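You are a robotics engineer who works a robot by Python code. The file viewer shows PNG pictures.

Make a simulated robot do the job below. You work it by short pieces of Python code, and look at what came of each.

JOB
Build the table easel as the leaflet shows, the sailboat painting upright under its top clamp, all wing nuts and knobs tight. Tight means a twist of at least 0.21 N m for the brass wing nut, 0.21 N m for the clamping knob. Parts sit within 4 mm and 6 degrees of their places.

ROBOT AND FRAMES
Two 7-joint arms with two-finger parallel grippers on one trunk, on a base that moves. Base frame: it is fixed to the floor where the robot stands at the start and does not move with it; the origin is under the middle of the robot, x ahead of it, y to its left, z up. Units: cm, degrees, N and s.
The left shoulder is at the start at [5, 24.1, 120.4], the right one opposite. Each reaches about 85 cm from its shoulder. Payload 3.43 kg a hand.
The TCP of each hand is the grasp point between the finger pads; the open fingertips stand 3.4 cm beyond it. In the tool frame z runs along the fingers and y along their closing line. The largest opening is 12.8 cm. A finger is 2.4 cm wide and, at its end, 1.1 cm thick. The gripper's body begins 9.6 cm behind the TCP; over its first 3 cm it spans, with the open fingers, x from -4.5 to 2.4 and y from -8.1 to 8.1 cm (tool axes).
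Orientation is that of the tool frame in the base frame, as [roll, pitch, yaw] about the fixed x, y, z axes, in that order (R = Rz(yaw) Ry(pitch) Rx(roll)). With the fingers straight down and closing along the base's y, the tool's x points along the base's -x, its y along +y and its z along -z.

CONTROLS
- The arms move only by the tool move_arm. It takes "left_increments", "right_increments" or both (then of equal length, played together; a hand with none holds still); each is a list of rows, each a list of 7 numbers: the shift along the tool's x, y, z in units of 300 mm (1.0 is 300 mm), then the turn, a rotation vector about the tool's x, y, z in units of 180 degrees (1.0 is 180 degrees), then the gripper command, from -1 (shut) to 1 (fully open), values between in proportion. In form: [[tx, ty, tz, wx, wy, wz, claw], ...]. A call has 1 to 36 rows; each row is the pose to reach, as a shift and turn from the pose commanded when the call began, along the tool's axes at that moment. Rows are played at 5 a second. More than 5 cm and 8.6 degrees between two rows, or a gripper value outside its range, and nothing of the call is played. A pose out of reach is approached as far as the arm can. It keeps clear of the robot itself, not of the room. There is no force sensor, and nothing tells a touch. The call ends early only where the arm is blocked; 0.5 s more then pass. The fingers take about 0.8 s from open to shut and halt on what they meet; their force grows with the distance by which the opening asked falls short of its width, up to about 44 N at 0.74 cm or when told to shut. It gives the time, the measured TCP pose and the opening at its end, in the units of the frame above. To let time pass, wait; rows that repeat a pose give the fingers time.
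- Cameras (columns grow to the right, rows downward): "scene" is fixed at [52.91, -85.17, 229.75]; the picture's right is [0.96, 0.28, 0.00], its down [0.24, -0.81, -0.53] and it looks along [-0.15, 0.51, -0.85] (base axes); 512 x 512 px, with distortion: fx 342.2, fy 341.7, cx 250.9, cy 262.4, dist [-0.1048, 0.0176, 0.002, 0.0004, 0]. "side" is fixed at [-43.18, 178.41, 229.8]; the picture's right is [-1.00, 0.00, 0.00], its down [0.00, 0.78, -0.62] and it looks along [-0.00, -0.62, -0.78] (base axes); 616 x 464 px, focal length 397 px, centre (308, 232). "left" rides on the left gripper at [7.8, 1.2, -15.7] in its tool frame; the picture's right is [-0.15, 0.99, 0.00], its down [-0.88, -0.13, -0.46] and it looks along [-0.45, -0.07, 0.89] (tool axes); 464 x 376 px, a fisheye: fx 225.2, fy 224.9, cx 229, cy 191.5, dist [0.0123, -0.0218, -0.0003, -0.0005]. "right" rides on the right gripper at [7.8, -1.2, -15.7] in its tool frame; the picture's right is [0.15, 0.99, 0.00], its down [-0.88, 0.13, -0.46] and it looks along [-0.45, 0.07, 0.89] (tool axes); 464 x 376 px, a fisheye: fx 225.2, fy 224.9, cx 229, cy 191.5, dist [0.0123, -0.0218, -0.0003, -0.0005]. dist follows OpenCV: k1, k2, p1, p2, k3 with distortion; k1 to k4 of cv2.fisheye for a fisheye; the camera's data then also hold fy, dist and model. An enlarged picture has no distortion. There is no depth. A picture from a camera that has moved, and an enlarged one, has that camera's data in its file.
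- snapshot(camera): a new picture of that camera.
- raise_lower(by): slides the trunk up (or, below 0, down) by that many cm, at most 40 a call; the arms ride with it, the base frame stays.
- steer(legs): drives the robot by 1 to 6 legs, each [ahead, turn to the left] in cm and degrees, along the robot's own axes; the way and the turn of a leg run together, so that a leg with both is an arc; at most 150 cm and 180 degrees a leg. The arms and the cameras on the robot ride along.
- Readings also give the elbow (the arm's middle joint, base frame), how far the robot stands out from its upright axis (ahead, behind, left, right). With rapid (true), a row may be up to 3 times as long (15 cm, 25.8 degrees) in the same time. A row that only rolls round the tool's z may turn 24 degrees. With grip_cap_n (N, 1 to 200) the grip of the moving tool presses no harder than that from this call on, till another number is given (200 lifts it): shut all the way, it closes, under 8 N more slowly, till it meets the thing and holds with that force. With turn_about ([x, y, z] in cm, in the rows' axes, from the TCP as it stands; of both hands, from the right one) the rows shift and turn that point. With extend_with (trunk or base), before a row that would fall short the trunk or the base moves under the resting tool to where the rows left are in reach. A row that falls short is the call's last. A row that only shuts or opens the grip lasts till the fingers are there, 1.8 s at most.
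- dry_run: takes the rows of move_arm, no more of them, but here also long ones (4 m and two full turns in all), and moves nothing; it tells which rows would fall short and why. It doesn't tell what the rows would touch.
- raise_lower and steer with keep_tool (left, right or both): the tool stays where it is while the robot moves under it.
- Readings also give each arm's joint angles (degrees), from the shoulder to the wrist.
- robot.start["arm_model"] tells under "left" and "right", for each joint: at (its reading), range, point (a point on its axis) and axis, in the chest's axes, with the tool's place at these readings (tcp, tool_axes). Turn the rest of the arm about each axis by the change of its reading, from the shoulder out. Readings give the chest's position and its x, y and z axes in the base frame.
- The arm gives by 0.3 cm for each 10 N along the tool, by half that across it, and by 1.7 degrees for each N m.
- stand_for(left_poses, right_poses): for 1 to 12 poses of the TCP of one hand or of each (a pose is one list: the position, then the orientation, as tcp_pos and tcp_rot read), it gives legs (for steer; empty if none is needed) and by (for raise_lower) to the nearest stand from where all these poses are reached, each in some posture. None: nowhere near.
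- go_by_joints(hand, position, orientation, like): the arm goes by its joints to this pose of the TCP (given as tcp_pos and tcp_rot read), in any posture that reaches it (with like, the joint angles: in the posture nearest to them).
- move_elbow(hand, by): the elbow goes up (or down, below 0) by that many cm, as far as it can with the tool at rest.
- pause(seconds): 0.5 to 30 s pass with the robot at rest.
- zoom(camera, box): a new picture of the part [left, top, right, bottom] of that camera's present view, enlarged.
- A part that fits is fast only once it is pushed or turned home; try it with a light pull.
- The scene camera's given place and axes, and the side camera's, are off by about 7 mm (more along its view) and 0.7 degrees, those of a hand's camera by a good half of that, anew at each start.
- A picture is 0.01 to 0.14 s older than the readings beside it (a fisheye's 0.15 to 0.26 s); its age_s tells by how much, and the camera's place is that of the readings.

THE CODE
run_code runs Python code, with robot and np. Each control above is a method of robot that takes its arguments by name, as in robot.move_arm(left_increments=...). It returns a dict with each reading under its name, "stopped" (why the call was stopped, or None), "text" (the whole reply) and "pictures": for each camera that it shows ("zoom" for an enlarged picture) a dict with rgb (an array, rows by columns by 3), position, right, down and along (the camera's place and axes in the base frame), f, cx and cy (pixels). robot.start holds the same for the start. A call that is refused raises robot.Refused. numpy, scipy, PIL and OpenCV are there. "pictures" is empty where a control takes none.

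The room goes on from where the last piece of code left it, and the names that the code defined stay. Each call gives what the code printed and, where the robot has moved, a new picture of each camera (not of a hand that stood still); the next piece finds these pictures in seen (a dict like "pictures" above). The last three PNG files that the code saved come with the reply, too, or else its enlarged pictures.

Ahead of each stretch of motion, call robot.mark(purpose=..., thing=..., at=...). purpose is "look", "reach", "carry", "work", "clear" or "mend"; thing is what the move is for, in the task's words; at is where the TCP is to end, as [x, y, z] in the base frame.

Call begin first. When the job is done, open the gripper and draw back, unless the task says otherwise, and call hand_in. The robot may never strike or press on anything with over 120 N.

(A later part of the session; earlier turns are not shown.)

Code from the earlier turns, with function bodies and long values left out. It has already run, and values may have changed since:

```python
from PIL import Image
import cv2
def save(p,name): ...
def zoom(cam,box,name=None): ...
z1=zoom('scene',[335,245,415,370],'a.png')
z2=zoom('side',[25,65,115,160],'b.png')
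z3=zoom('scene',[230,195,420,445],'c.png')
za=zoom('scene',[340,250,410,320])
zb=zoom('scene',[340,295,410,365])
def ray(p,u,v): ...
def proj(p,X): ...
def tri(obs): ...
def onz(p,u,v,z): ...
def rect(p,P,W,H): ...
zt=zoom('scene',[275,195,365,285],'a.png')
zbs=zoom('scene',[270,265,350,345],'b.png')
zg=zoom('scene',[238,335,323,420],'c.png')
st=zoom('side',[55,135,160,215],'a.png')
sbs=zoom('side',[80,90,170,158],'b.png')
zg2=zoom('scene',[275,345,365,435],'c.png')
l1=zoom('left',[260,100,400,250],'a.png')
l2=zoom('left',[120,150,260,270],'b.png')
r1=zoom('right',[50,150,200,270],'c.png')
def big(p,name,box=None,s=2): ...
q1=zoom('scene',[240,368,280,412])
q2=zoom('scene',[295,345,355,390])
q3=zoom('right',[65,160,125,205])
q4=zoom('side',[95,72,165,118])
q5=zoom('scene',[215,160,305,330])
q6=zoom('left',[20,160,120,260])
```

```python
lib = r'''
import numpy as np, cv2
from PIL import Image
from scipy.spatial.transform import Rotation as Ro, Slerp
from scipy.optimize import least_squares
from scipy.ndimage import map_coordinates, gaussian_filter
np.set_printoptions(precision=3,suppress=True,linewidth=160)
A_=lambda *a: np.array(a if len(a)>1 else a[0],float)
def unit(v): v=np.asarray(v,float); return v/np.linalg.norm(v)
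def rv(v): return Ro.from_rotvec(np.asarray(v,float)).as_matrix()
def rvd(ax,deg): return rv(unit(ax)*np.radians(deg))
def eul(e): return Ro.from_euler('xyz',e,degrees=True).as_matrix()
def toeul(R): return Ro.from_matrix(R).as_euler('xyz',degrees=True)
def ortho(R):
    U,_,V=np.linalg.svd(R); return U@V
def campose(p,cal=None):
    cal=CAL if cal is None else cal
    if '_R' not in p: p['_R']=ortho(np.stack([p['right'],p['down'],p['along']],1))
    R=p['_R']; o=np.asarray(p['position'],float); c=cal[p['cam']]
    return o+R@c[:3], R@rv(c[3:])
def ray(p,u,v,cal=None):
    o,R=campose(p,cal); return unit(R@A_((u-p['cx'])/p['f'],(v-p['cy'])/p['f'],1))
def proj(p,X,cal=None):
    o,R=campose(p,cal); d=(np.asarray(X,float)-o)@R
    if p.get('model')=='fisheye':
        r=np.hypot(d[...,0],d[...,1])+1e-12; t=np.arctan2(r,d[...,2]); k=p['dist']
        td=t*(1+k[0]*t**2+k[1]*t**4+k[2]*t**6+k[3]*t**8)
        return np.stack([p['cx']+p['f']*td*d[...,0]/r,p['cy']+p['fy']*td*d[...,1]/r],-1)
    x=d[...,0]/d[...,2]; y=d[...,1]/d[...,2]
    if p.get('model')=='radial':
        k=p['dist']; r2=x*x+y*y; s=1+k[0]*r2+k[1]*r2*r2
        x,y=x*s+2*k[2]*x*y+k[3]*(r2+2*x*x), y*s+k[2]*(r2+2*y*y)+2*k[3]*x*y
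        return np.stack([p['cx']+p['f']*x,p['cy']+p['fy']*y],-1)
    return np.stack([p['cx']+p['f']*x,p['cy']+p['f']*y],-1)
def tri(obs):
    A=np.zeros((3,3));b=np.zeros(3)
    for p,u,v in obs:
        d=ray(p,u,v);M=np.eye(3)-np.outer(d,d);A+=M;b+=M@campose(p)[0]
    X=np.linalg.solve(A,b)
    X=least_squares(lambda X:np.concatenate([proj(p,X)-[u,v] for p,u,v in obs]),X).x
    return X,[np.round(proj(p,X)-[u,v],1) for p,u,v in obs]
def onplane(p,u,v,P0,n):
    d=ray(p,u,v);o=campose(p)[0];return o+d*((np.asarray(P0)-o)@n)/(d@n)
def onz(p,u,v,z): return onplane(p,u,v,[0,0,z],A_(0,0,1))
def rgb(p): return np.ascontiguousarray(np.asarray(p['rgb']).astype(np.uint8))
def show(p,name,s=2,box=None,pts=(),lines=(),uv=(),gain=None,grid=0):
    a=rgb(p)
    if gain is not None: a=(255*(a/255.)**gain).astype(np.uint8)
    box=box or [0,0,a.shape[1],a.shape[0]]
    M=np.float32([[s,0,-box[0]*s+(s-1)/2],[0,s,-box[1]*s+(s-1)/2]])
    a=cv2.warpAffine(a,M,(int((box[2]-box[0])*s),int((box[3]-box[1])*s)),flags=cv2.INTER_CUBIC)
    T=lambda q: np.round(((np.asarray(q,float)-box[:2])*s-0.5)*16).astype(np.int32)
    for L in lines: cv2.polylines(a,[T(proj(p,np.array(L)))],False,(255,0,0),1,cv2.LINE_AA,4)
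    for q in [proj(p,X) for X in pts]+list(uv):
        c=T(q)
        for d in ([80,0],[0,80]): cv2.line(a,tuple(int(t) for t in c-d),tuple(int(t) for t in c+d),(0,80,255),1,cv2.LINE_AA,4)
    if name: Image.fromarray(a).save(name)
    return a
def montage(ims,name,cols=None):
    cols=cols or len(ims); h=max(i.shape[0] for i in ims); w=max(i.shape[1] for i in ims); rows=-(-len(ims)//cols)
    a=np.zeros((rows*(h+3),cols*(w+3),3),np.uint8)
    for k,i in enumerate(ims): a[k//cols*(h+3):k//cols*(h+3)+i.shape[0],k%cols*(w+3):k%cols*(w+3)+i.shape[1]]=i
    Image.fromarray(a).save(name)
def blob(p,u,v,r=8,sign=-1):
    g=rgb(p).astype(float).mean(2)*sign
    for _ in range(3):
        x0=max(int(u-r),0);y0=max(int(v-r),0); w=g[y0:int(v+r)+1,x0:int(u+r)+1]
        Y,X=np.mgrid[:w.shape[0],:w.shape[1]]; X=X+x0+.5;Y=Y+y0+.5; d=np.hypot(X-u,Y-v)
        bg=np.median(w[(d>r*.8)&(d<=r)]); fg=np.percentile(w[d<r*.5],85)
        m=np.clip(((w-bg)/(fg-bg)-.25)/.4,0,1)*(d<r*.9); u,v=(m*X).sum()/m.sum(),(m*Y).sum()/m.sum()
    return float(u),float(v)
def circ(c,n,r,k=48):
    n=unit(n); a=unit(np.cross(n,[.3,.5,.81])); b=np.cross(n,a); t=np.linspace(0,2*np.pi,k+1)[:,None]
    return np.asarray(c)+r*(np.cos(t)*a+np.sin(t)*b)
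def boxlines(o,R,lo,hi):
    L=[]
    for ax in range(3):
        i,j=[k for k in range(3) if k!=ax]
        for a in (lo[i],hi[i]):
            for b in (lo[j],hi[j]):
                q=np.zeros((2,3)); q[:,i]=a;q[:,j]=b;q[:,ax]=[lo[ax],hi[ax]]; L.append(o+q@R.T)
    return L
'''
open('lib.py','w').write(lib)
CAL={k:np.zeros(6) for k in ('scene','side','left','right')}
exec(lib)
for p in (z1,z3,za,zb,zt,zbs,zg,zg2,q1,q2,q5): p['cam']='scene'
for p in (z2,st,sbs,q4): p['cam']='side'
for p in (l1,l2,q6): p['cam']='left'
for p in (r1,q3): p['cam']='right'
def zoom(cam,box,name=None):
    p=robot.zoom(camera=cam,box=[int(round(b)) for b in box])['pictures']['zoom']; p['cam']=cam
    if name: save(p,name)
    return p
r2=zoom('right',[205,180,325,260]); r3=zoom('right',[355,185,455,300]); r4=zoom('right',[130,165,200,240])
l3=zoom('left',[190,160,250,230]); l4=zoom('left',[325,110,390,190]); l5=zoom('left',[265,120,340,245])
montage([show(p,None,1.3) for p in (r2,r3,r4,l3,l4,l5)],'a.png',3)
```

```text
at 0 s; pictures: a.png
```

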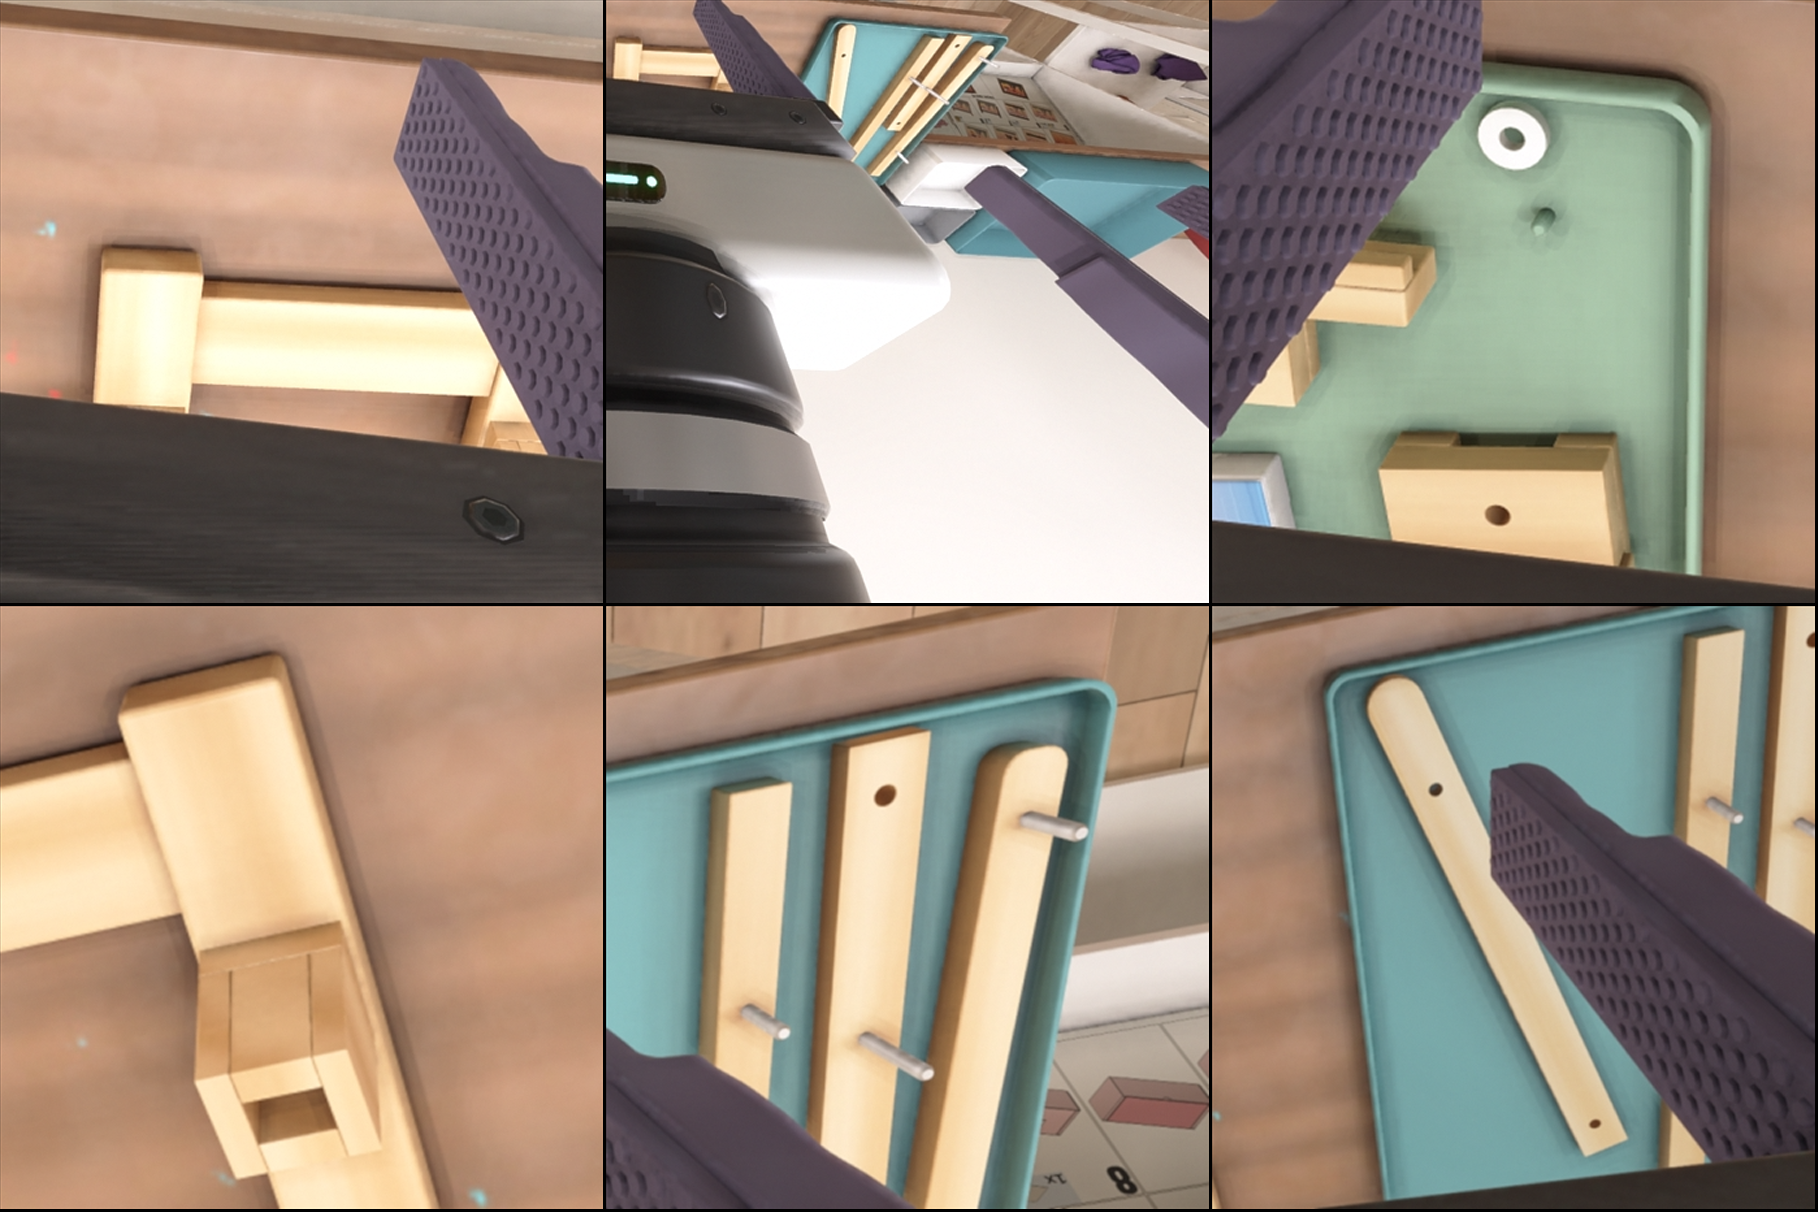

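```python
OBS=[]  # (name,pic,u,v,sigma)
def ob(name,p,u,v,s=0.7): OBS.append((name,p,float(u),float(v),s))
def obb(name,p,u,v,r=8,sign=-1,s=0.4):
    uu,vv=blob(p,u,v,r,sign)
    if np.hypot(uu-u,vv-v)>2.5: print('far',name,u,v,uu,vv)
    ob(name,p,uu,vv,s)
for n,u,v in [('r1a',77,149),('r1b',277,182),('mt',87,315),('mb',358,290),('r2l',469,232),('r2r',455,402)]: obb(n,zt,u,v,7)
for n,u,v in [('r1a',497,286),('r1b',279,296),('mt',497,151),('mb',215,218),('r2l',78,288),('r2r',146,146)]: obb(n,st,u,v,7)
obb('r1a',l4,(885-606)/1.3,(795-606)/1.3,14); obb('mt',l5,(1435-1212)/1.3,(790-606)/1.3,9); obb('mb',l5,(1595-1212)/1.3,(1124-606)/1.3,7)
for n,u,v in [('Atop',106.5,92.5),('Alow',370,147.5),('r1s',182.5,139.5),('Blow',149.5,181),('Btop',422,231.5),('r2s',475,290.5)]: ob(n,zt,u,v,1)
for n,u,v in [('Atop',454,301.5),('Alow',163,303.5),('r1s',374,260.5),('Blow',417,228.5),('Btop',131,236.5),('r2s',94,184)]: ob(n,st,u,v,1)
for n,u,v in [('Atop',1081,833),('r1s',927,1073),('Blow',783,1033)]: ob(n,l4,(u-606)/1.3,(v-606)/1.3,1)
# small parts
obb('w1',zg,121,96,7); obb('w1',r4,(1513-1212)/1.3,138/1.3,17); obb('w1',q6,696/2,257/2,6)
obb('ch',zg,274,131,8); obb('ch',r4,(1497-1212)/1.3,515/1.3,15); obb('ch',q6,779/2,452/2,6)
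obb('lh',zg,185,235,9); obb('lh',q6,589/2,406/2,6)
for n,a,b,c in [('n1',(290,281),(687,403),(469,292)),('n2',(270,619),(387,423),(386,327)),('n3',(436,867),(256,585),(378,397))]:
    ob(n,q1,a[0]/2,a[1]/2,1); ob(n,q3,b[0]/2,b[1]/2,1); ob(n,q6,c[0]/2,c[1]/2,1.5)
for n,a,b in [('w2',(314,327),(583,685)),('w3',(468,362),(470,688)),('w4',(627,548),(374,633)),('w5',(849,805),(244,558))]:
    ob(n,q2,a[0]/2,a[1]/2); ob(n,q4,b[0]/2,b[1]/2)
obb('w6',zg2,376,467,7); ob('w6',q4,346/2,301/2)
ob('n4',q2,799/2,543/2); ob('n4',q4,243/2,640/2,1.5)
ob('pTL',zg,254.5,229); ob('pTL',q6,685/2,455/2); ob('pTL',r4,(1262-1212)/1.3,466/1.3,3)
ob('pTR',q2,697/2,733/2); ob('pTR',q4,340/2,542/2)
ob('pBL',zg2,15,410,1); ob('pBL',q4,1036/2,232/2); ob('pBL',q6,417/2,533/2,1.5)
# paint spots
ob('sp1',zbs,32,416,1); ob('sp1',sbs,516,177,1); ob('sp1',l2,27,151,1); ob('sp1',r2,48/1.3,229/1.3,1)
ob('sp2',zbs,349,124,1.5); ob('sp2',sbs,219,385,1); ob('sp2',l3,478/1.3,(1196-606)/1.3,1.5)
ob('sp3',zbs,221,230.5); ob('sp3',l3,82/1.3,(1042-606)/1.3)
# left socket outer top corners: front-left, back-left, back-right, front-right
for n,a,b,c in [('sLfl',(215,69),(328,292),(347,1049)),('sLbl',(266,82),(282,302),(382,1150)),('sLbr',(262,121),(292,270),(235,1178)),('sLfr',(210,107),(338,261),(195,1080))]:
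    ob(n,zbs,*a,1); ob(n,sbs,*b,1); ob(n,l3,c[0]/1.3,(c[1]-606)/1.3,1)
for n,a,b in [('sRfl',(187,306),(370,156)),('sRbl',(242,319),(327,166)),('sRbr',(237,363),(336,137)),('sRfr',(182,349),(378,128))]:
    ob(n,zbs,*a,1); ob(n,sbs,*b,1)
PT={}
def BA(extra=None,verbose=True):
    names=sorted({o[0] for o in OBS}); names=[n for n in names if sum(o[0]==n for o in OBS)>1]
    for n in names:
        if n not in PT: PT[n]=tri([o[1:4] for o in OBS if o[0]==n])[0]
    cams=list(CAL); idx={n:i for i,n in enumerate(names)}
    sig={'scene':A_(.5,.5,1,.008,.008,.008),'side':A_(.5,.5,1,.008,.008,.008),'left':A_(.3,.3,.4,.005,.005,.005),'right':A_(.3,.3,.4,.005,.005,.005)}
    groups={}
    for o in OBS:
        if o[0] in idx: groups.setdefault(id(o[1]),[]).append(o)
    G=[(g[0][1],[idx[o[0]] for o in g],np.array([o[2:4] for o in g]),np.array([o[4] for o in g])[:,None],g) for g in groups.values()]
    def un(x): return {c:x[6*i:6*i+6] for i,c in enumerate(cams)},x[24:].reshape(-1,3)
    def f(x):
        cal,P=un(x); r=[cal[c]/sig[c] for c in cams]
        r+=[((proj(p,P[ii],cal)-uv)/s).ravel() for p,ii,uv,s,g in G]
        if extra: r.append(extra(cal,{n:P[i] for n,i in idx.items()}))
        return np.concatenate(r)
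    x0=np.concatenate([CAL[c] for c in cams]+[PT[n] for n in names])
    s=least_squares(f,x0,loss='soft_l1',f_scale=2,x_scale='jac')
    cal,P=un(s.x)
    for c in cams: CAL[c]=cal[c].copy()
    for n in names: PT[n]=P[idx[n]].copy()
    sd=np.sqrt(np.diag(np.linalg.inv(s.jac.T@s.jac)))
    if verbose:
        for i,c in enumerate(cams): print(c,CAL[c][:3],np.degrees(CAL[c][3:]),'sd',sd[6*i:6*i+3],np.degrees(sd[6*i+3:6*i+6]))
        for p,ii,uv,sg,g in G:
            for o,e in zip(g,proj(p,P[ii])-uv):
                if np.abs(e).max()>2.5*o[4]: print('  res',o[0],p['cam'],e)
        print('cost',s.cost,len(s.fun)-len(x0))
    return s
s=BA()
for n in PT: print(n,PT[n])
for side,p,tcp in (('left',l2,[37.25,.13,119.51]),('left',l1,[37.25,.13,119.51]),('right',r2,[32.12,-30.19,110.23]),('right',r1,[32.12,-30.19,110.23])):
    print(side,[np.round(proj(p,A_(tcp)+[-x,y,-3.4]),1) for y in (-6.4,6.4) for x in (1.2,-1.2)])
```

```text
scene [0.043 0.536 0.748] [-0.193  0.649  0.566] sd [0.401 0.43  0.536] [0.158 0.166 0.14 ]
side [ 0.225 -0.079 -0.351] [ 0.487  0.164 -0.318] sd [0.453 0.46  0.841] [0.132 0.143 0.179]
left [ 0.    -0.015  0.321] [-0.099 -0.201  0.019] sd [0.217 0.22  0.306] [0.183 0.143 0.139]
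right [ 0.119  0.107 -0.489] [-0.038  0.07  -0.069] sd [0.243 0.246 0.325] [0.241 0.231 0.171]
  res pTL right [10.969 -0.352]
  res sLbr scene [-2.215  5.121]
  res sLfr scene [-2.354  4.726]
cost 47.373524458523974 78
Alow [68.493 36.183 89.432]
Atop [43.504 35.882 89.526]
Blow [49.448 26.643 89.461]
Btop [74.345 27.771 89.393]
ch [ 55.846 -41.639  87.475]
lh [ 51.481 -50.52   87.54 ]
mb [70.073 22.059 86.267]
mt [46.942 12.685 86.36 ]
n1 [ 44.66  -54.381  86.347]
n2 [ 45.902 -60.028  86.335]
n3 [ 49.809 -63.168  86.35 ]
n4 [ 80.471 -39.99   86.367]
pBL [ 58.519 -66.101  86.988]
pTL [ 56.061 -48.433  86.131]
pTR [ 78.568 -45.379  86.863]
r1a [42.024 30.893 86.491]
r1b [60.939 32.189 86.446]
r1s [51.466 31.619 90.28 ]
r2l [79.04  31.323 86.397]
r2r [79.87  12.346 86.433]
r2s [79.48  21.851 90.241]
sLbl [59.991 -3.354 91.786]
sLbr [60.155 -7.384 92.12 ]
sLfl [56.15  -3.716 92.508]
sLfr [56.299 -7.697 92.908]
sRbl [ 61.702 -22.281  91.811]
sRbr [ 61.862 -25.781  92.321]
sRfl [ 57.866 -22.698  92.547]
sRfr [ 58.07  -26.104  93.023]
sp1 [ 49.333 -30.446  85.143]
sp2 [67.038 -1.265 84.97 ]
sp3 [ 59.381 -12.659  85.009]
w1 [ 44.5   -41.749  85.994]
w2 [ 67.95  -37.825  86.029]
w3 [ 71.875 -37.636  86.014]
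w4 [ 76.425 -41.141  85.911]
w5 [ 82.534 -45.806  85.917]
w6 [ 83.905 -62.715  86.018]
left [array([152.7, 100.3]), array([174.8, 169.9]), array([580.2,  39.8]), array([580.5, 115.7])]
left [array([-238.9,  236.2]), array([-221.8,  290.3]), array([ 93.2, 189.2]), array([ 93.5, 248.2])]
right [array([-165.8,  -29.1]), array([-166.2,   58.6]), array([329.6,  41.4]), array([304.8, 122.2])]
right [array([373.3,  84.8]), array([373. , 137.8]), array([672.7, 127.4]), array([657.8, 176.2])]
at 0 s; pictures: none, as the robot has not moved
```

```python
import time
kin=r'''
AM=robot.start['arm_model']
def rod(a,t):
    K=np.array([[0,-a[2],a[1]],[a[2],0,-a[0]],[-a[1],a[0],0]]); return np.eye(3)+np.sin(t)*K+(1-np.cos(t))*K@K
KM={h:dict(q0=A_(m['at']),P=A_(m['point']),Ax=np.array([unit(a) for a in m['axis']]),tcp=A_(m['tcp']),R=ortho(A_(m['tool_axes']).T),lim=A_(m['range'])) for h,m in AM.items()}
def fk(h,q):
    m=KM[h]; R=np.eye(3); t=np.zeros(3); P=[];Ax=[]
    for i in range(7):
        P.append(R@m['P'][i]+t); Ax.append(R@m['Ax'][i])
        Ri=rod(m['Ax'][i],np.radians(q[i]-m['q0'][i])); t=t+R@(m['P'][i]-Ri@m['P'][i]); R=R@Ri
    return R@m['tcp']+t,R@m['R'],np.array(P),np.array(Ax)
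def ik(h,p,R,q,it=60,wq=0.0):
    q=np.array(q,float); lim=KM[h]['lim']; mid=lim.mean(1); half=(lim[:,1]-lim[:,0])/2
    for k in range(it):
        pp,RR,P,Ax=fk(h,q); e=np.r_[p-pp,20*Ro.from_matrix(R@RR.T).as_rotvec()]
        J=np.vstack([np.cross(Ax,pp-P).T,20*Ax.T]); n=np.linalg.norm(e)
        if n<.02 and (wq==0 or k>it-3): break
        if n>6: e=e*6/n
        Ji=J.T@np.linalg.inv(J@J.T+.5*np.eye(6)); dq=np.degrees(Ji@e)
        if wq and k<it-8: dq+=(np.eye(7)-np.linalg.pinv(J)@J)@(-wq*((q-mid)/half)**5*np.array([1,1,1,.3,1,1,.3]))
        q=np.clip(q+dq,lim[:,0]+1,lim[:,1]-1)
    return q,n
def tochest(st,p,R):
    C=rvd([0,0,1],st[2]); return C.T@(A_(p)-[st[0],st[1],st[3]]),C.T@R
def margin(h,q): l=KM[h]['lim']; return np.minimum(q-l[:,0],l[:,1]-q)
def Rzx(z,x):
    z=unit(z); x=unit(A_(x)-z*(A_(x)@z)); return np.stack([x,np.cross(z,x),z],1)
'''
open('kin.py','w').write(kin); exec(kin)
for h in KM:
    P=KM[h]['P']; print(h,np.linalg.norm(P[3]-P[1]),np.linalg.norm(P[5]-P[3]),np.linalg.norm(KM[h]['tcp']-P[5]))
    print(fk(h,np.zeros(7))[:3]); print(fk(h,np.zeros(7))[3])
sb=zoom('side',[150,0,300,270],'a.png'); sc=zoom('scene',[110,110,290,350],'b.png')
for n,P in [('w6',[83.9,-62.7,89]),('w5',[82.5,-45.8,89]),('n4',[80.5,-40,89]),('w4',[76.4,-41,89])]:
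    print(n,robot.stand_for(right_poses=[P+[180,0,180]])['text'])
print(robot.stand_for(left_poses=[[79.5,21.9,89,180,0,90]])['text'])
```

```text
left 31.06207655646995 30.064520618163858 23.600002118643975
(array([  5.021,  24.124, -84.596]), array([[-1., -0.,  0.],
       [-0.,  1.,  0.],
       [-0.,  0., -1.]]), array([[  5.   ,  17.67 ,   0.   ],
       [  5.   ,  24.11 ,   0.   ],
       [  5.003,  24.118,  -9.3  ],
       [  7.012,  24.112, -30.997],
       [  5.014,  24.119, -40.595],
       [  5.014,  24.123, -60.996],
       [  5.014,  24.122, -66.496]]))
[[ 0. -1.  0.]
 [ 1.  0.  0.]
 [-0. -0.  1.]
 [ 0. -1. -0.]
 [-0. -0.  1.]
 [ 0. -1. -0.]
 [-0. -0.  1.]]
right 31.063980749414586 30.069396402322408 23.600002118643975
(array([  5.008, -24.118, -84.602]), array([[-1., -0.,  0.],
       [-0.,  1.,  0.],
       [-0.,  0., -1.]]), array([[  5.   , -17.68 ,   0.   ],
       [  5.   , -24.12 ,   0.   ],
       [  4.995, -24.12 ,  -9.297],
       [  6.999, -24.121, -31.   ],
       [  5.   , -24.119, -40.603],
       [  5.002, -24.118, -61.002],
       [  5.003, -24.119, -66.502]]))
[[ 0. -1.  0.]
 [-1.  0.  0.]
 [-0.  0. -1.]
 [ 0. -1. -0.]
 [-0.  0. -1.]
 [ 0. -1. -0.]
 [ 0.  0. -1.]]
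w6 legs: [[0.0, -71.6], [47.43, 0.0], [0.0, 131.6]]
by: 0.0
w5 legs: [[0.0, -71.6], [47.43, 0.0], [0.0, 131.6]]
by: 0.0
n4 legs: [[0.0, -76.0], [30.92, 0.0], [0.0, 136.0]]
by: -10.0
w4 legs: [[0.0, -63.4], [16.77, 0.0], [0.0, 123.4]]
by: -10.0
legs: [[0.0, 45.0], [10.61, 0.0], [0.0, -105.0]]
by: -10.0
at 0 s; pictures: scene, side, a.png, b.png
```

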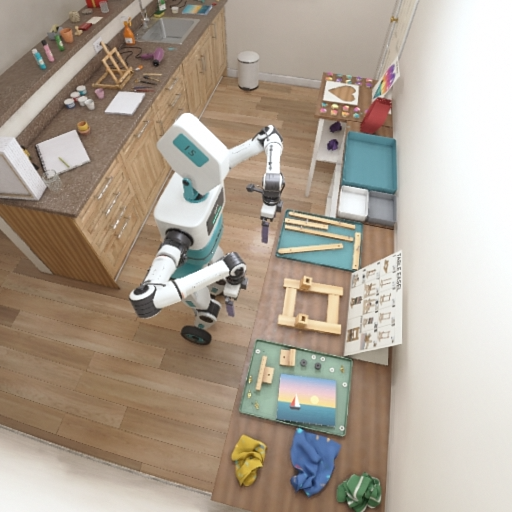

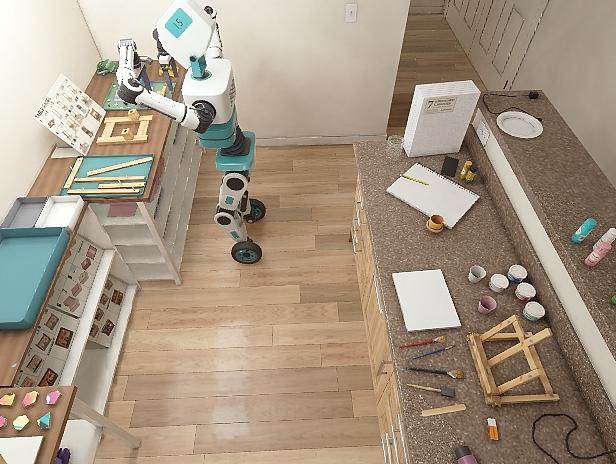

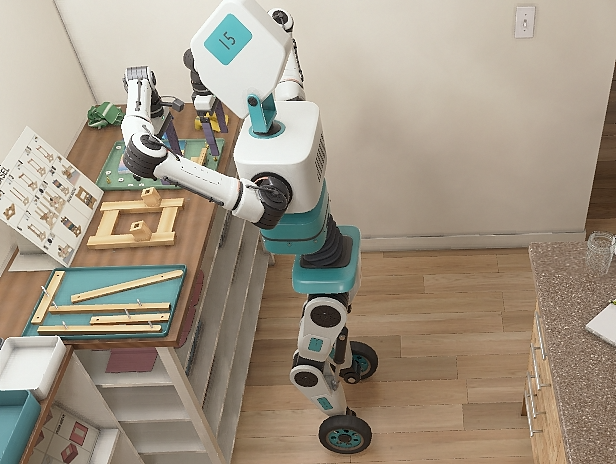

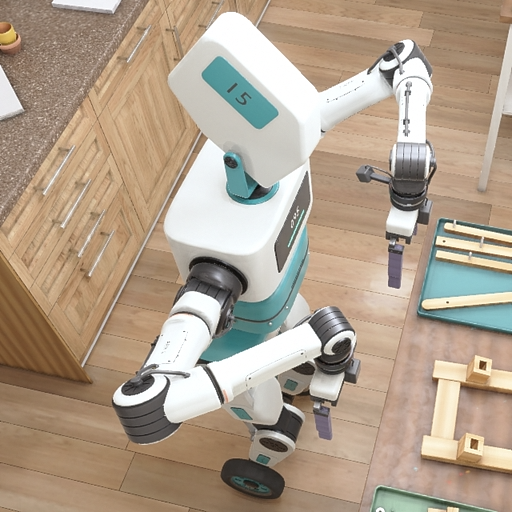

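```python
CMD={'left':[A_(37.3,0.13,119.55),eul([180,0,180]),1.0],'right':[A_(32.14,-30.2,110.22),eul([180,0,180]),1.0]}
def row(h,p,R,g,base=None):
    p0,R0,_=base or CMD[h]
    return [float(v) for v in np.r_[R0.T@(A_(p)-p0)/30,Ro.from_matrix(R0.T@R).as_rotvec()/np.pi,g]]
yawE=5.15; lean=12
RE=rvd([0,0,1],yawE)@rvd([0,1,0],lean)   # columns n (back), l (left), u (up)
OE=A_(59.0,-14.9,92.4)
def E(n,l,u): return OE+RE@A_(n,l,u)
Rup=Rzx(RE[:,0],RE[:,2])
print(E(-6.5,9.5,3.5),E(-6.5,-9.5,28.5),toeul(Rup))
for x in (56,52,48,44,40):
    r=robot.dry_run(right_increments=[row('right',[50,-30,105],rvd([0,1,0],-45)@eul([180,0,180]),1),row('right',[55,-20,100],rvd([0,1,0],-78)@eul([180,0,180]),1),row('right',[55,0,100],rvd([0,1,0],-78)@eul([180,0,180]),1),row('right',[x,0,100],rvd([0,1,0],-78)@eul([180,0,180]),1)])
    print(x,r['text']); 
print(r.keys())
for u,v in [(262,280),(240,390),(220,470),(280,205)]: print(onz(dict(robot.start['pictures']['scene'],cam='scene'),u,v,85))
print([onz(zg,*q,85) for q in [(80,20),(5,300)]],[onz(zt,*q,85) for q in [(45,80),(2,245)]])
```

```text
[52.54  -5.944 97.175] [ 59.422 -24.4   121.629] [180.   -78.     5.15]
56 right hand would fall short: row 2, 3, 4 (row 2: joint 1, 5 at its end (1 is at the shoulder); short by 6.1 cm and 17.0 degrees; another posture of the arm reaches the last pose; with extend_with the robot looks for a place from which the rows are in reach)
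52 right hand would fall short: row 2, 3, 4 (row 2: joint 1, 5 at its end (1 is at the shoulder); short by 6.1 cm and 17.0 degrees; another posture of the arm reaches the last pose; with extend_with the robot looks for a place from which the rows are in reach)
48 right hand would fall short: row 2, 3, 4 (row 2: joint 1, 5 at its end (1 is at the shoulder); short by 6.1 cm and 17.0 degrees; another posture of the arm reaches the last pose; with extend_with the robot looks for a place from which the rows are in reach)
44 right hand would fall short: row 2, 3, 4 (row 2: joint 1, 5 at its end (1 is at the shoulder); short by 6.1 cm and 17.0 degrees; another posture of the arm reaches the last pose; with extend_with the robot looks for a place from which the rows are in reach)
40 right hand would fall short: row 2, 3, 4 (row 2: joint 1, 5 at its end (1 is at the shoulder); short by 6.1 cm and 17.0 degrees; no clear posture reaches the last pose from here; it does with the base -10.0 cm ahead and 0.0 to the left; it does with the tool turned by [-2.0, 11.0, -10.0] degrees about the base axes; with extend_with the robot looks for a place from which the rows are in reach)
dict_keys(['stopped', 'text', 'right hand would fall short', 'pictures'])
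[37.277 -7.121 85.   ]
[ 41.539 -58.301  85.   ]
[ 42.478 -86.573  85.   ]
[34.874 41.338 85.   ]
[array([ 39.974, -36.678,  85.   ]), array([ 40.39 , -57.577,  85.   ])] [array([36.977, 39.778, 85.   ]), array([37.579, 19.101, 85.   ])]
at 0 s; pictures: scene, side
```

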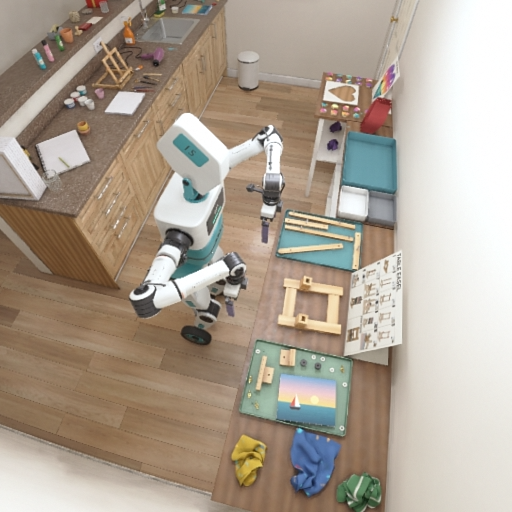

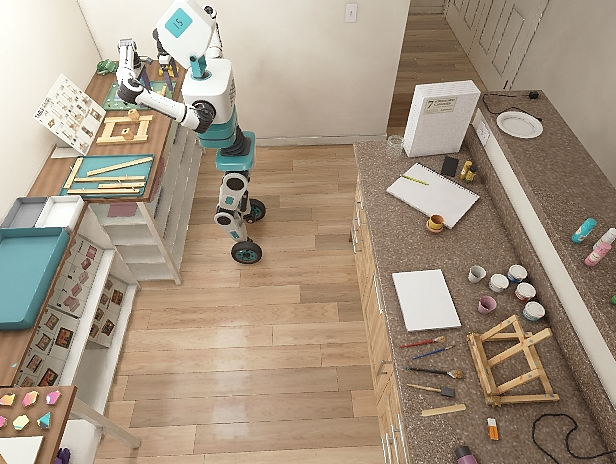

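```python
kin2=r'''
RT0=np.diag([-1.,1,-1])
def wrap(a): return (np.asarray(a)+180)%360-180
def aik(h,p,R,sw=np.arange(-180,180,10.)):
    """chest frame; returns q (n,7), swivel, branch id, elbow, wrist; swivel 0 = elbow down, +90 = elbow outward"""
    sg=1 if h=='left' else -1; S=A_(5,24.12*sg,0); W=A_(p)-23.6*R[:,2]; d=np.linalg.norm(W-S)
    a=np.hypot(2,31);b=np.hypot(2,30)
    if d>a+b-.05 or d<15: return None
    q4=np.pi-np.arccos((a*a+b*b-d*d)/(2*a*b))+np.arctan2(2,31)+np.arctan2(2,30)
    R4=rv([0,-q4,0]); e0=A_(2,0,-31); w0=e0+R4@A_(-2,0,-30)
    u0=unit(w0); v0=unit(e0-u0*(e0@u0)); F0=np.stack([u0,v0,np.cross(u0,v0)],1)
    u=unit(W-S); v=unit(A_(0,0,-1)+u*u[2]); o=np.cross(u,v)*sg
    t=np.radians(sw)[:,None]; V=np.cos(t)*v+np.sin(t)*o; U=np.tile(u,(len(sw),1))
    Rs=np.stack([U,V,np.cross(U,V)],2)@F0.T
    e=Ro.from_matrix(Rs).as_euler('YXZ',degrees=True)
    Rw=np.transpose(Rs@R4,(0,2,1))@R@RT0.T
    w=Ro.from_matrix(Rw).as_euler('ZYZ',degrees=True)
    El=S+Rs@e0; out=[];B=[]
    for bs in (0,1):
        ee=e if bs==0 else np.c_[e[:,0]+180,180-e[:,1],e[:,2]+180]
        for bw in (0,1):
            ww=w if bw==0 else np.c_[w[:,0]+180,-w[:,1],w[:,2]+180]
            q=wrap(np.c_[-ee[:,0],sg*ee[:,1],sg*ee[:,2],np.full(len(sw),np.degrees(q4)),sg*ww[:,0],-ww[:,1],ww[:,2]])
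            out.append(q);B+= [bs*2+bw]*len(sw)
    return np.vstack(out),np.tile(sw,4),np.array(B),np.tile(El,(4,1)),W
def boxd(P,lo,hi):
    d=np.maximum(np.maximum(lo-P,P-hi),0); return np.linalg.norm(d,axis=-1)
def clear(h,El,W):
    S=A_(5,24.12*(1 if h=='left' else -1),0)
    t=np.linspace(0,1,6)[:,None,None]; P=np.concatenate([S+(El-S)*(.35+.65*t),El+(W-El)*t],0)
    d=np.minimum(boxd(P,A_(-10,-16,-45),A_(12,16,10)),boxd(P,A_(-8,-13,10),A_(14,13,45)))
    return d.min(0)-5.5
def best(h,st,p,R,br=None,j7=False,all_=False):
    pc,Rc=tochest(st,p,R); r=aik(h,pc,Rc)
    if r is None: return None
    q,sw,B,El,W=r; m=margin(h,q); 
    if not j7: m[:,6]=99
    m[:,3]=np.minimum(144-q[:,3],99)
    sc=np.minimum(m.min(1),clear(h,El,W)*5); sc=np.minimum(sc,(El[:,2]+st[3]-95)*3)
    if br is not None: sc=np.where(np.isin(B,br),sc,-999)
    if all_: return q,sw,B,sc,El
    i=sc.argmax(); return round(sc[i],1),sw[i],B[i],np.round(q[i])
'''
open('kin2.py','w').write(kin2); exec(kin2)
import warnings; warnings.filterwarnings('ignore')
for h in KM:
    q,sw,B,El,W=aik(h,KM[h]['tcp'],KM[h]['R'],np.arange(-180,180,1.)); i=np.abs(q-KM[h]['q0']).sum(1).argmin(); print(h,q[i],sw[i],B[i],KM[h]['q0'])
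Rdn=eul([180,0,180])
def Rd(yaw): return rvd([0,0,1],yaw)@Rdn
TR={'w1':(44.5,-41.7),'w4':(76.4,-41.1),'w5':(82.5,-45.8),'w6':(83.9,-62.7),'n4':(80.5,-40),'n1':(44.7,-54.4),'n3':(49.8,-63.2)}
ST={f'{a}{b}':E(-6.5,l,u) for a,l in (('L',9.5),('C',0),('R',-9.5)) for b,u in (('lo',3.5),('hi',28.5))}
res=[]
for x0 in (8,11,14,17):
  for y0 in (-20,-28,-36,-44,-52):
    for hd in (0,10,20,30,40):
      for z in (120,112):
        st=(x0,y0,hd,z)
        a={n:best('right',st,A_(*xy,88.8),Rdn) for n,xy in TR.items()}
        b={n:best('right',st,p,Rup) for n,p in ST.items()}
        sa={n:(v[0] if v else -99) for n,v in a.items()}; sb_={n:(v[0] if v else -99) for n,v in b.items()}
        res.append((min(min(sa.values()),min(sb_.values())),st,sa,sb_))
res.sort(key=lambda r:-r[0])
for r in res[:12]: print(r[1],{k:int(v) for k,v in {**r[2],**r[3]}.items()})
```

```text
left [126.595  12.546 -91.637  89.306 125.747 -96.517  78.347] 112.0 0 [126.65  12.56 -91.71  89.32 125.8  -96.47  78.31]
right [  -0.753  170.812   -7.964  126.883  -11.496   51.627 -179.065] 170.0 3 [ -14.06  118.11   32.14  126.89  -58.9    85.69 -132.89]
(8, -36, 30, 120) {'w1': 4, 'w4': 37, 'w5': 36, 'w6': 36, 'n4': 35, 'n1': -2, 'n3': 10, 'Llo': 1, 'Lhi': 5, 'Clo': 2, 'Chi': 11, 'Rlo': 4, 'Rhi': 17}
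(8, -36, 30, 112) {'w1': 2, 'w4': 30, 'w5': 31, 'w6': 31, 'n4': 32, 'n1': -4, 'n3': 8, 'Llo': 0, 'Lhi': 5, 'Clo': 3, 'Chi': 14, 'Rlo': 5, 'Rhi': 20}
(14, -28, 20, 120) {'w1': -4, 'w4': 38, 'w5': 36, 'w6': 36, 'n4': 36, 'n1': -5, 'n3': 10, 'Llo': -2, 'Lhi': 2, 'Clo': -2, 'Chi': 10, 'Rlo': -4, 'Rhi': 5}
(8, -44, 40, 120) {'w1': 6, 'w4': 37, 'w5': 36, 'w6': 36, 'n4': 36, 'n1': -6, 'n3': 2, 'Llo': 0, 'Lhi': 5, 'Clo': 3, 'Chi': 10, 'Rlo': 5, 'Rhi': 15}
(11, -28, 30, 120) {'w1': -6, 'w4': 38, 'w5': 36, 'w6': 38, 'n4': 37, 'n1': -4, 'n3': 13, 'Llo': 0, 'Lhi': 7, 'Clo': -1, 'Chi': 15, 'Rlo': -1, 'Rhi': 0}
(8, -36, 40, 120) {'w1': -3, 'w4': 38, 'w5': 36, 'w6': 35, 'n4': 36, 'n1': -6, 'n3': 7, 'Llo': 3, 'Lhi': 9, 'Clo': 4, 'Chi': 15, 'Rlo': 1, 'Rhi': 9}
(11, -36, 30, 120) {'w1': 0, 'w4': 37, 'w5': 36, 'w6': 35, 'n4': 36, 'n1': -7, 'n3': 5, 'Llo': -1, 'Lhi': 2, 'Clo': 0, 'Chi': 9, 'Rlo': 0, 'Rhi': 15}
(8, -28, 40, 120) {'w1': -7, 'w4': 38, 'w5': 36, 'w6': 36, 'n4': 37, 'n1': -1, 'n3': 17, 'Llo': 2, 'Lhi': 13, 'Clo': 1, 'Chi': 11, 'Rlo': 1, 'Rhi': -5}
(14, -28, 20, 112) {'w1': -7, 'w4': 31, 'w5': 30, 'w6': 31, 'n4': 31, 'n1': -8, 'n3': 8, 'Llo': -7, 'Lhi': 2, 'Clo': -2, 'Chi': 15, 'Rlo': -4, 'Rhi': 10}
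(11, -36, 20, 112) {'w1': 6, 'w4': 33, 'w5': 30, 'w6': 29, 'n4': 31, 'n1': -3, 'n3': 8, 'Llo': -8, 'Lhi': -6, 'Clo': -1, 'Chi': 7, 'Rlo': 0, 'Rhi': 19}
(8, -44, 40, 112) {'w1': 3, 'w4': 30, 'w5': 29, 'w6': 34, 'n4': 30, 'n1': -9, 'n3': 0, 'Llo': 1, 'Lhi': 4, 'Clo': 4, 'Chi': 12, 'Rlo': 6, 'Rhi': 16}
(8, -44, 30, 112) {'w1': 12, 'w4': 33, 'w5': 28, 'w6': 30, 'n4': 29, 'n1': -1, 'n3': 5, 'Llo': -9, 'Lhi': -9, 'Clo': 1, 'Chi': 7, 'Rlo': 3, 'Rhi': 16}
at 0 s; pictures: none, as the robot has not moved
```

```python
kin2=kin2.replace("-ww[:,1],ww[:,2]]","-ww[:,1],sg*ww[:,2]]"); open('kin2.py','w').write(kin2); exec(kin2)
for h in KM:
    q,sw,B,El,W=aik(h,KM[h]['tcp'],KM[h]['R'],np.arange(-180,180,1.)); i=np.abs(q-KM[h]['q0']).sum(1).argmin(); print(h,q[i],sw[i],B[i],KM[h]['q0'])
TL={'A':(63,36),'B':(55,27),'r1':(51.5,31.6),'r2':(79.5,21.9),'m':(58,17)}
SL={'Lin':E(-2.6,9.5,8),'Lab':E(-2.6,9.5,15),'Rin':E(-2.6,-9.5,8),'Rab':E(-2.6,-9.5,15),'lo':E(-4.3,0,3.5),'lo0':E(-9,0,3.5),'hi':E(-4.3,0,28.5)}
res=[]
for x0 in (0,4,8,12,16):
  for y0 in (0,):
    for hd in (0,-10,-20,-30,-40,-50):
      for z in (120,113):
        st=(x0,y0,hd,z)
        a={n:best('left',st,A_(*xy,89),Rdn,br=[0]) for n,xy in TL.items()}
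        b={n:best('left',st,p,Rup,br=[0]) for n,p in SL.items()}
        sa={n:(v[0] if v else -99) for n,v in {**a,**b}.items()}
        res.append((min(v for k,v in sa.items() if k!='r2'),st,sa))
res.sort(key=lambda r:-r[0])
for r in res[:40]: print(r[1],{k:int(v) for k,v in r[2].items()})
```

```text
left [126.595  12.546 -91.637  89.306 125.747 -96.517  78.347] 112.0 0 [126.65  12.56 -91.71  89.32 125.8  -96.47  78.31]
right [ -14.546  117.779   32.777  126.883  -59.11    86.042 -132.67 ] 108.0 3 [ -14.06  118.11   32.14  126.89  -58.9    85.69 -132.89]
(0, 0, -30, 113) {'A': 32, 'B': 19, 'r1': 23, 'r2': -99, 'm': 25, 'Lin': 7, 'Lab': 12, 'Rin': 12, 'Rab': 13, 'lo': 10, 'lo0': 7, 'hi': 20}
(0, 0, -30, 120) {'A': 37, 'B': 31, 'r1': 25, 'r2': -99, 'm': 39, 'Lin': 7, 'Lab': 9, 'Rin': 11, 'Rab': 12, 'lo': 9, 'lo0': 4, 'hi': 17}
(0, 0, -20, 113) {'A': 31, 'B': 25, 'r1': 25, 'r2': -99, 'm': 32, 'Lin': 13, 'Lab': 17, 'Rin': 4, 'Rab': 5, 'lo': 9, 'lo0': 3, 'hi': 16}
(0, 0, -40, 120) {'A': 39, 'B': 28, 'r1': 30, 'r2': 34, 'm': 26, 'Lin': 3, 'Lab': 4, 'Rin': 12, 'Rab': 13, 'lo': 4, 'lo0': 4, 'hi': 11}
(4, 0, -40, 113) {'A': 40, 'B': 23, 'r1': 20, 'r2': 34, 'm': 17, 'Lin': 3, 'Lab': 5, 'Rin': 11, 'Rab': 14, 'lo': 6, 'lo0': 3, 'hi': 14}
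(0, 0, -40, 113) {'A': 41, 'B': 28, 'r1': 28, 'r2': 31, 'm': 18, 'Lin': 2, 'Lab': 7, 'Rin': 11, 'Rab': 13, 'lo': 6, 'lo0': 6, 'hi': 13}
(4, 0, -30, 113) {'A': 31, 'B': 18, 'r1': 23, 'r2': 31, 'm': 25, 'Lin': 8, 'Lab': 12, 'Rin': 7, 'Rab': 8, 'lo': 7, 'lo0': 2, 'hi': 18}
(0, 0, -20, 120) {'A': 37, 'B': 39, 'r1': 31, 'r2': -99, 'm': 38, 'Lin': 12, 'Lab': 15, 'Rin': 1, 'Rab': 4, 'lo': 11, 'lo0': 5, 'hi': 16}
(8, 0, -40, 113) {'A': 38, 'B': 15, 'r1': 13, 'r2': 33, 'm': 16, 'Lin': 3, 'Lab': 3, 'Rin': 8, 'Rab': 9, 'lo': 4, 'lo0': 1, 'hi': 16}
(4, 0, -20, 120) {'A': 38, 'B': 35, 'r1': 30, 'r2': -99, 'm': 39, 'Lin': 7, 'Lab': 12, 'Rin': 1, 'Rab': 3, 'lo': 6, 'lo0': 3, 'hi': 12}
(4, 0, -30, 120) {'A': 31, 'B': 22, 'r1': 24, 'r2': 37, 'm': 34, 'Lin': 3, 'Lab': 7, 'Rin': 7, 'Rab': 9, 'lo': 5, 'lo0': 0, 'hi': 17}
(8, 0, -40, 120) {'A': 39, 'B': 17, 'r1': 15, 'r2': 37, 'm': 18, 'Lin': 0, 'Lab': 2, 'Rin': 6, 'Rab': 9, 'lo': 4, 'lo0': 1, 'hi': 13}
(4, 0, -20, 113) {'A': 25, 'B': 25, 'r1': 16, 'r2': -99, 'm': 33, 'Lin': 13, 'Lab': 17, 'Rin': 3, 'Rab': 4, 'lo': 4, 'lo0': 0, 'hi': 13}
(0, 0, -50, 120) {'A': 41, 'B': 31, 'r1': 30, 'r2': 38, 'm': 28, 'Lin': 1, 'Lab': 1, 'Rin': 7, 'Rab': 8, 'lo': 0, 'lo0': 0, 'hi': 10}
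(4, 0, -40, 120) {'A': 39, 'B': 25, 'r1': 22, 'r2': 36, 'm': 22, 'Lin': -1, 'Lab': 1, 'Rin': 8, 'Rab': 11, 'lo': 3, 'lo0': 4, 'hi': 13}
(8, 0, -30, 120) {'A': 30, 'B': 17, 'r1': 17, 'r2': 36, 'm': 25, 'Lin': 3, 'Lab': 6, 'Rin': 4, 'Rab': 4, 'lo': 1, 'lo0': -1, 'hi': 12}
(12, 0, -40, 113) {'A': 33, 'B': 7, 'r1': 6, 'r2': 30, 'm': 8, 'Lin': 3, 'Lab': 1, 'Rin': 4, 'Rab': 5, 'lo': 1, 'lo0': -2, 'hi': 11}
(8, 0, -30, 113) {'A': 29, 'B': 18, 'r1': 15, 'r2': 30, 'm': 23, 'Lin': 8, 'Lab': 11, 'Rin': 3, 'Rab': 6, 'lo': 3, 'lo0': -2, 'hi': 14}
(8, 0, -20, 120) {'A': 38, 'B': 27, 'r1': 22, 'r2': 36, 'm': 33, 'Lin': 6, 'Lab': 10, 'Rin': 0, 'Rab': 2, 'lo': 2, 'lo0': -2, 'hi': 10}
(0, 0, -50, 113) {'A': 45, 'B': 30, 'r1': 28, 'r2': 35, 'm': 28, 'Lin': -3, 'Lab': -1, 'Rin': 6, 'Rab': 8, 'lo': 0, 'lo0': 3, 'hi': 10}
(8, 0, -50, 120) {'A': 42, 'B': 16, 'r1': 16, 'r2': 38, 'm': 14, 'Lin': -3, 'Lab': -2, 'Rin': 6, 'Rab': 6, 'lo': 1, 'lo0': 2, 'hi': 5}
(8, 0, -20, 113) {'A': 25, 'B': 25, 'r1': 16, 'r2': 32, 'm': 31, 'Lin': 9, 'Lab': 12, 'Rin': 0, 'Rab': 2, 'lo': 0, 'lo0': -4, 'hi': 11}
(12, 0, -50, 120) {'A': 35, 'B': 9, 'r1': 10, 'r2': 38, 'm': 6, 'Lin': 0, 'Lab': -4, 'Rin': 4, 'Rab': 6, 'lo': 2, 'lo0': 0, 'hi': 8}
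(12, 0, -20, 120) {'A': 31, 'B': 18, 'r1': 14, 'r2': 36, 'm': 24, 'Lin': 1, 'Lab': 6, 'Rin': -2, 'Rab': -1, 'lo': -1, 'lo0': -4, 'hi': 5}
(4, 0, -50, 113) {'A': 47, 'B': 22, 'r1': 20, 'r2': 39, 'm': 21, 'Lin': -4, 'Lab': -2, 'Rin': 8, 'Rab': 10, 'lo': 3, 'lo0': 3, 'hi': 9}
(4, 0, -50, 120) {'A': 42, 'B': 23, 'r1': 22, 'r2': 37, 'm': 23, 'Lin': -1, 'Lab': -4, 'Rin': 4, 'Rab': 7, 'lo': 0, 'lo0': 2, 'hi': 8}
(12, 0, -40, 120) {'A': 34, 'B': 9, 'r1': 8, 'r2': 38, 'm': 10, 'Lin': 0, 'Lab': 3, 'Rin': 2, 'Rab': 5, 'lo': 2, 'lo0': -5, 'hi': 11}
(8, 0, -50, 113) {'A': 41, 'B': 14, 'r1': 14, 'r2': 41, 'm': 12, 'Lin': -3, 'Lab': -5, 'Rin': 5, 'Rab': 7, 'lo': 2, 'lo0': 3, 'hi': 8}
(16, 0, -50, 120) {'A': 28, 'B': 3, 'r1': 5, 'r2': 36, 'm': 0, 'Lin': 0, 'Lab': -4, 'Rin': 2, 'Rab': 3, 'lo': 1, 'lo0': -5, 'hi': 13}
(12, 0, -30, 120) {'A': 28, 'B': 13, 'r1': 10, 'r2': 37, 'm': 16, 'Lin': 1, 'Lab': 5, 'Rin': 0, 'Rab': 1, 'lo': -1, 'lo0': -5, 'hi': 8}
(16, 0, -40, 120) {'A': 27, 'B': 2, 'r1': 3, 'r2': 31, 'm': 2, 'Lin': 1, 'Lab': 2, 'Rin': -2, 'Rab': 1, 'lo': -4, 'lo0': -6, 'hi': 8}
(12, 0, -30, 113) {'A': 28, 'B': 10, 'r1': 8, 'r2': 31, 'm': 14, 'Lin': 3, 'Lab': 8, 'Rin': 0, 'Rab': 2, 'lo': -1, 'lo0': -6, 'hi': 12}
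(12, 0, -50, 113) {'A': 33, 'B': 7, 'r1': 8, 'r2': 37, 'm': 4, 'Lin': -4, 'Lab': -6, 'Rin': 6, 'Rab': 10, 'lo': 4, 'lo0': 0, 'hi': 7}
(16, 0, -50, 113) {'A': 26, 'B': 0, 'r1': 3, 'r2': 35, 'm': -3, 'Lin': -3, 'Lab': -6, 'Rin': 1, 'Rab': 6, 'lo': 0, 'lo0': -3, 'hi': 5}
(16, 0, -40, 113) {'A': 25, 'B': 0, 'r1': 0, 'r2': 26, 'm': 0, 'Lin': 0, 'Lab': 0, 'Rin': 0, 'Rab': 2, 'lo': -1, 'lo0': -8, 'hi': 9}
(16, 0, -30, 113) {'A': 27, 'B': 3, 'r1': 1, 'r2': 25, 'm': 6, 'Lin': 0, 'Lab': 6, 'Rin': -4, 'Rab': 0, 'lo': -6, 'lo0': -8, 'hi': 9}
(4, 0, -10, 113) {'A': 31, 'B': 33, 'r1': 25, 'r2': -99, 'm': 32, 'Lin': 11, 'Lab': 14, 'Rin': -8, 'Rab': -7, 'lo': 3, 'lo0': 0, 'hi': 8}
(12, 0, -20, 113) {'A': 19, 'B': 16, 'r1': 12, 'r2': 30, 'm': 22, 'Lin': 4, 'Lab': 7, 'Rin': -3, 'Rab': -1, 'lo': -3, 'lo0': -9, 'hi': 7}
(16, 0, -20, 120) {'A': 23, 'B': 10, 'r1': 6, 'r2': 37, 'm': 15, 'Lin': -5, 'Lab': 1, 'Rin': -7, 'Rab': -5, 'lo': -4, 'lo0': -9, 'hi': 2}
(0, 0, -10, 113) {'A': 30, 'B': 32, 'r1': 32, 'r2': -99, 'm': 31, 'Lin': 14, 'Lab': 17, 'Rin': -9, 'Rab': -8, 'lo': 7, 'lo0': 2, 'hi': 8}
at 0 s; pictures: none, as the robot has not moved
```

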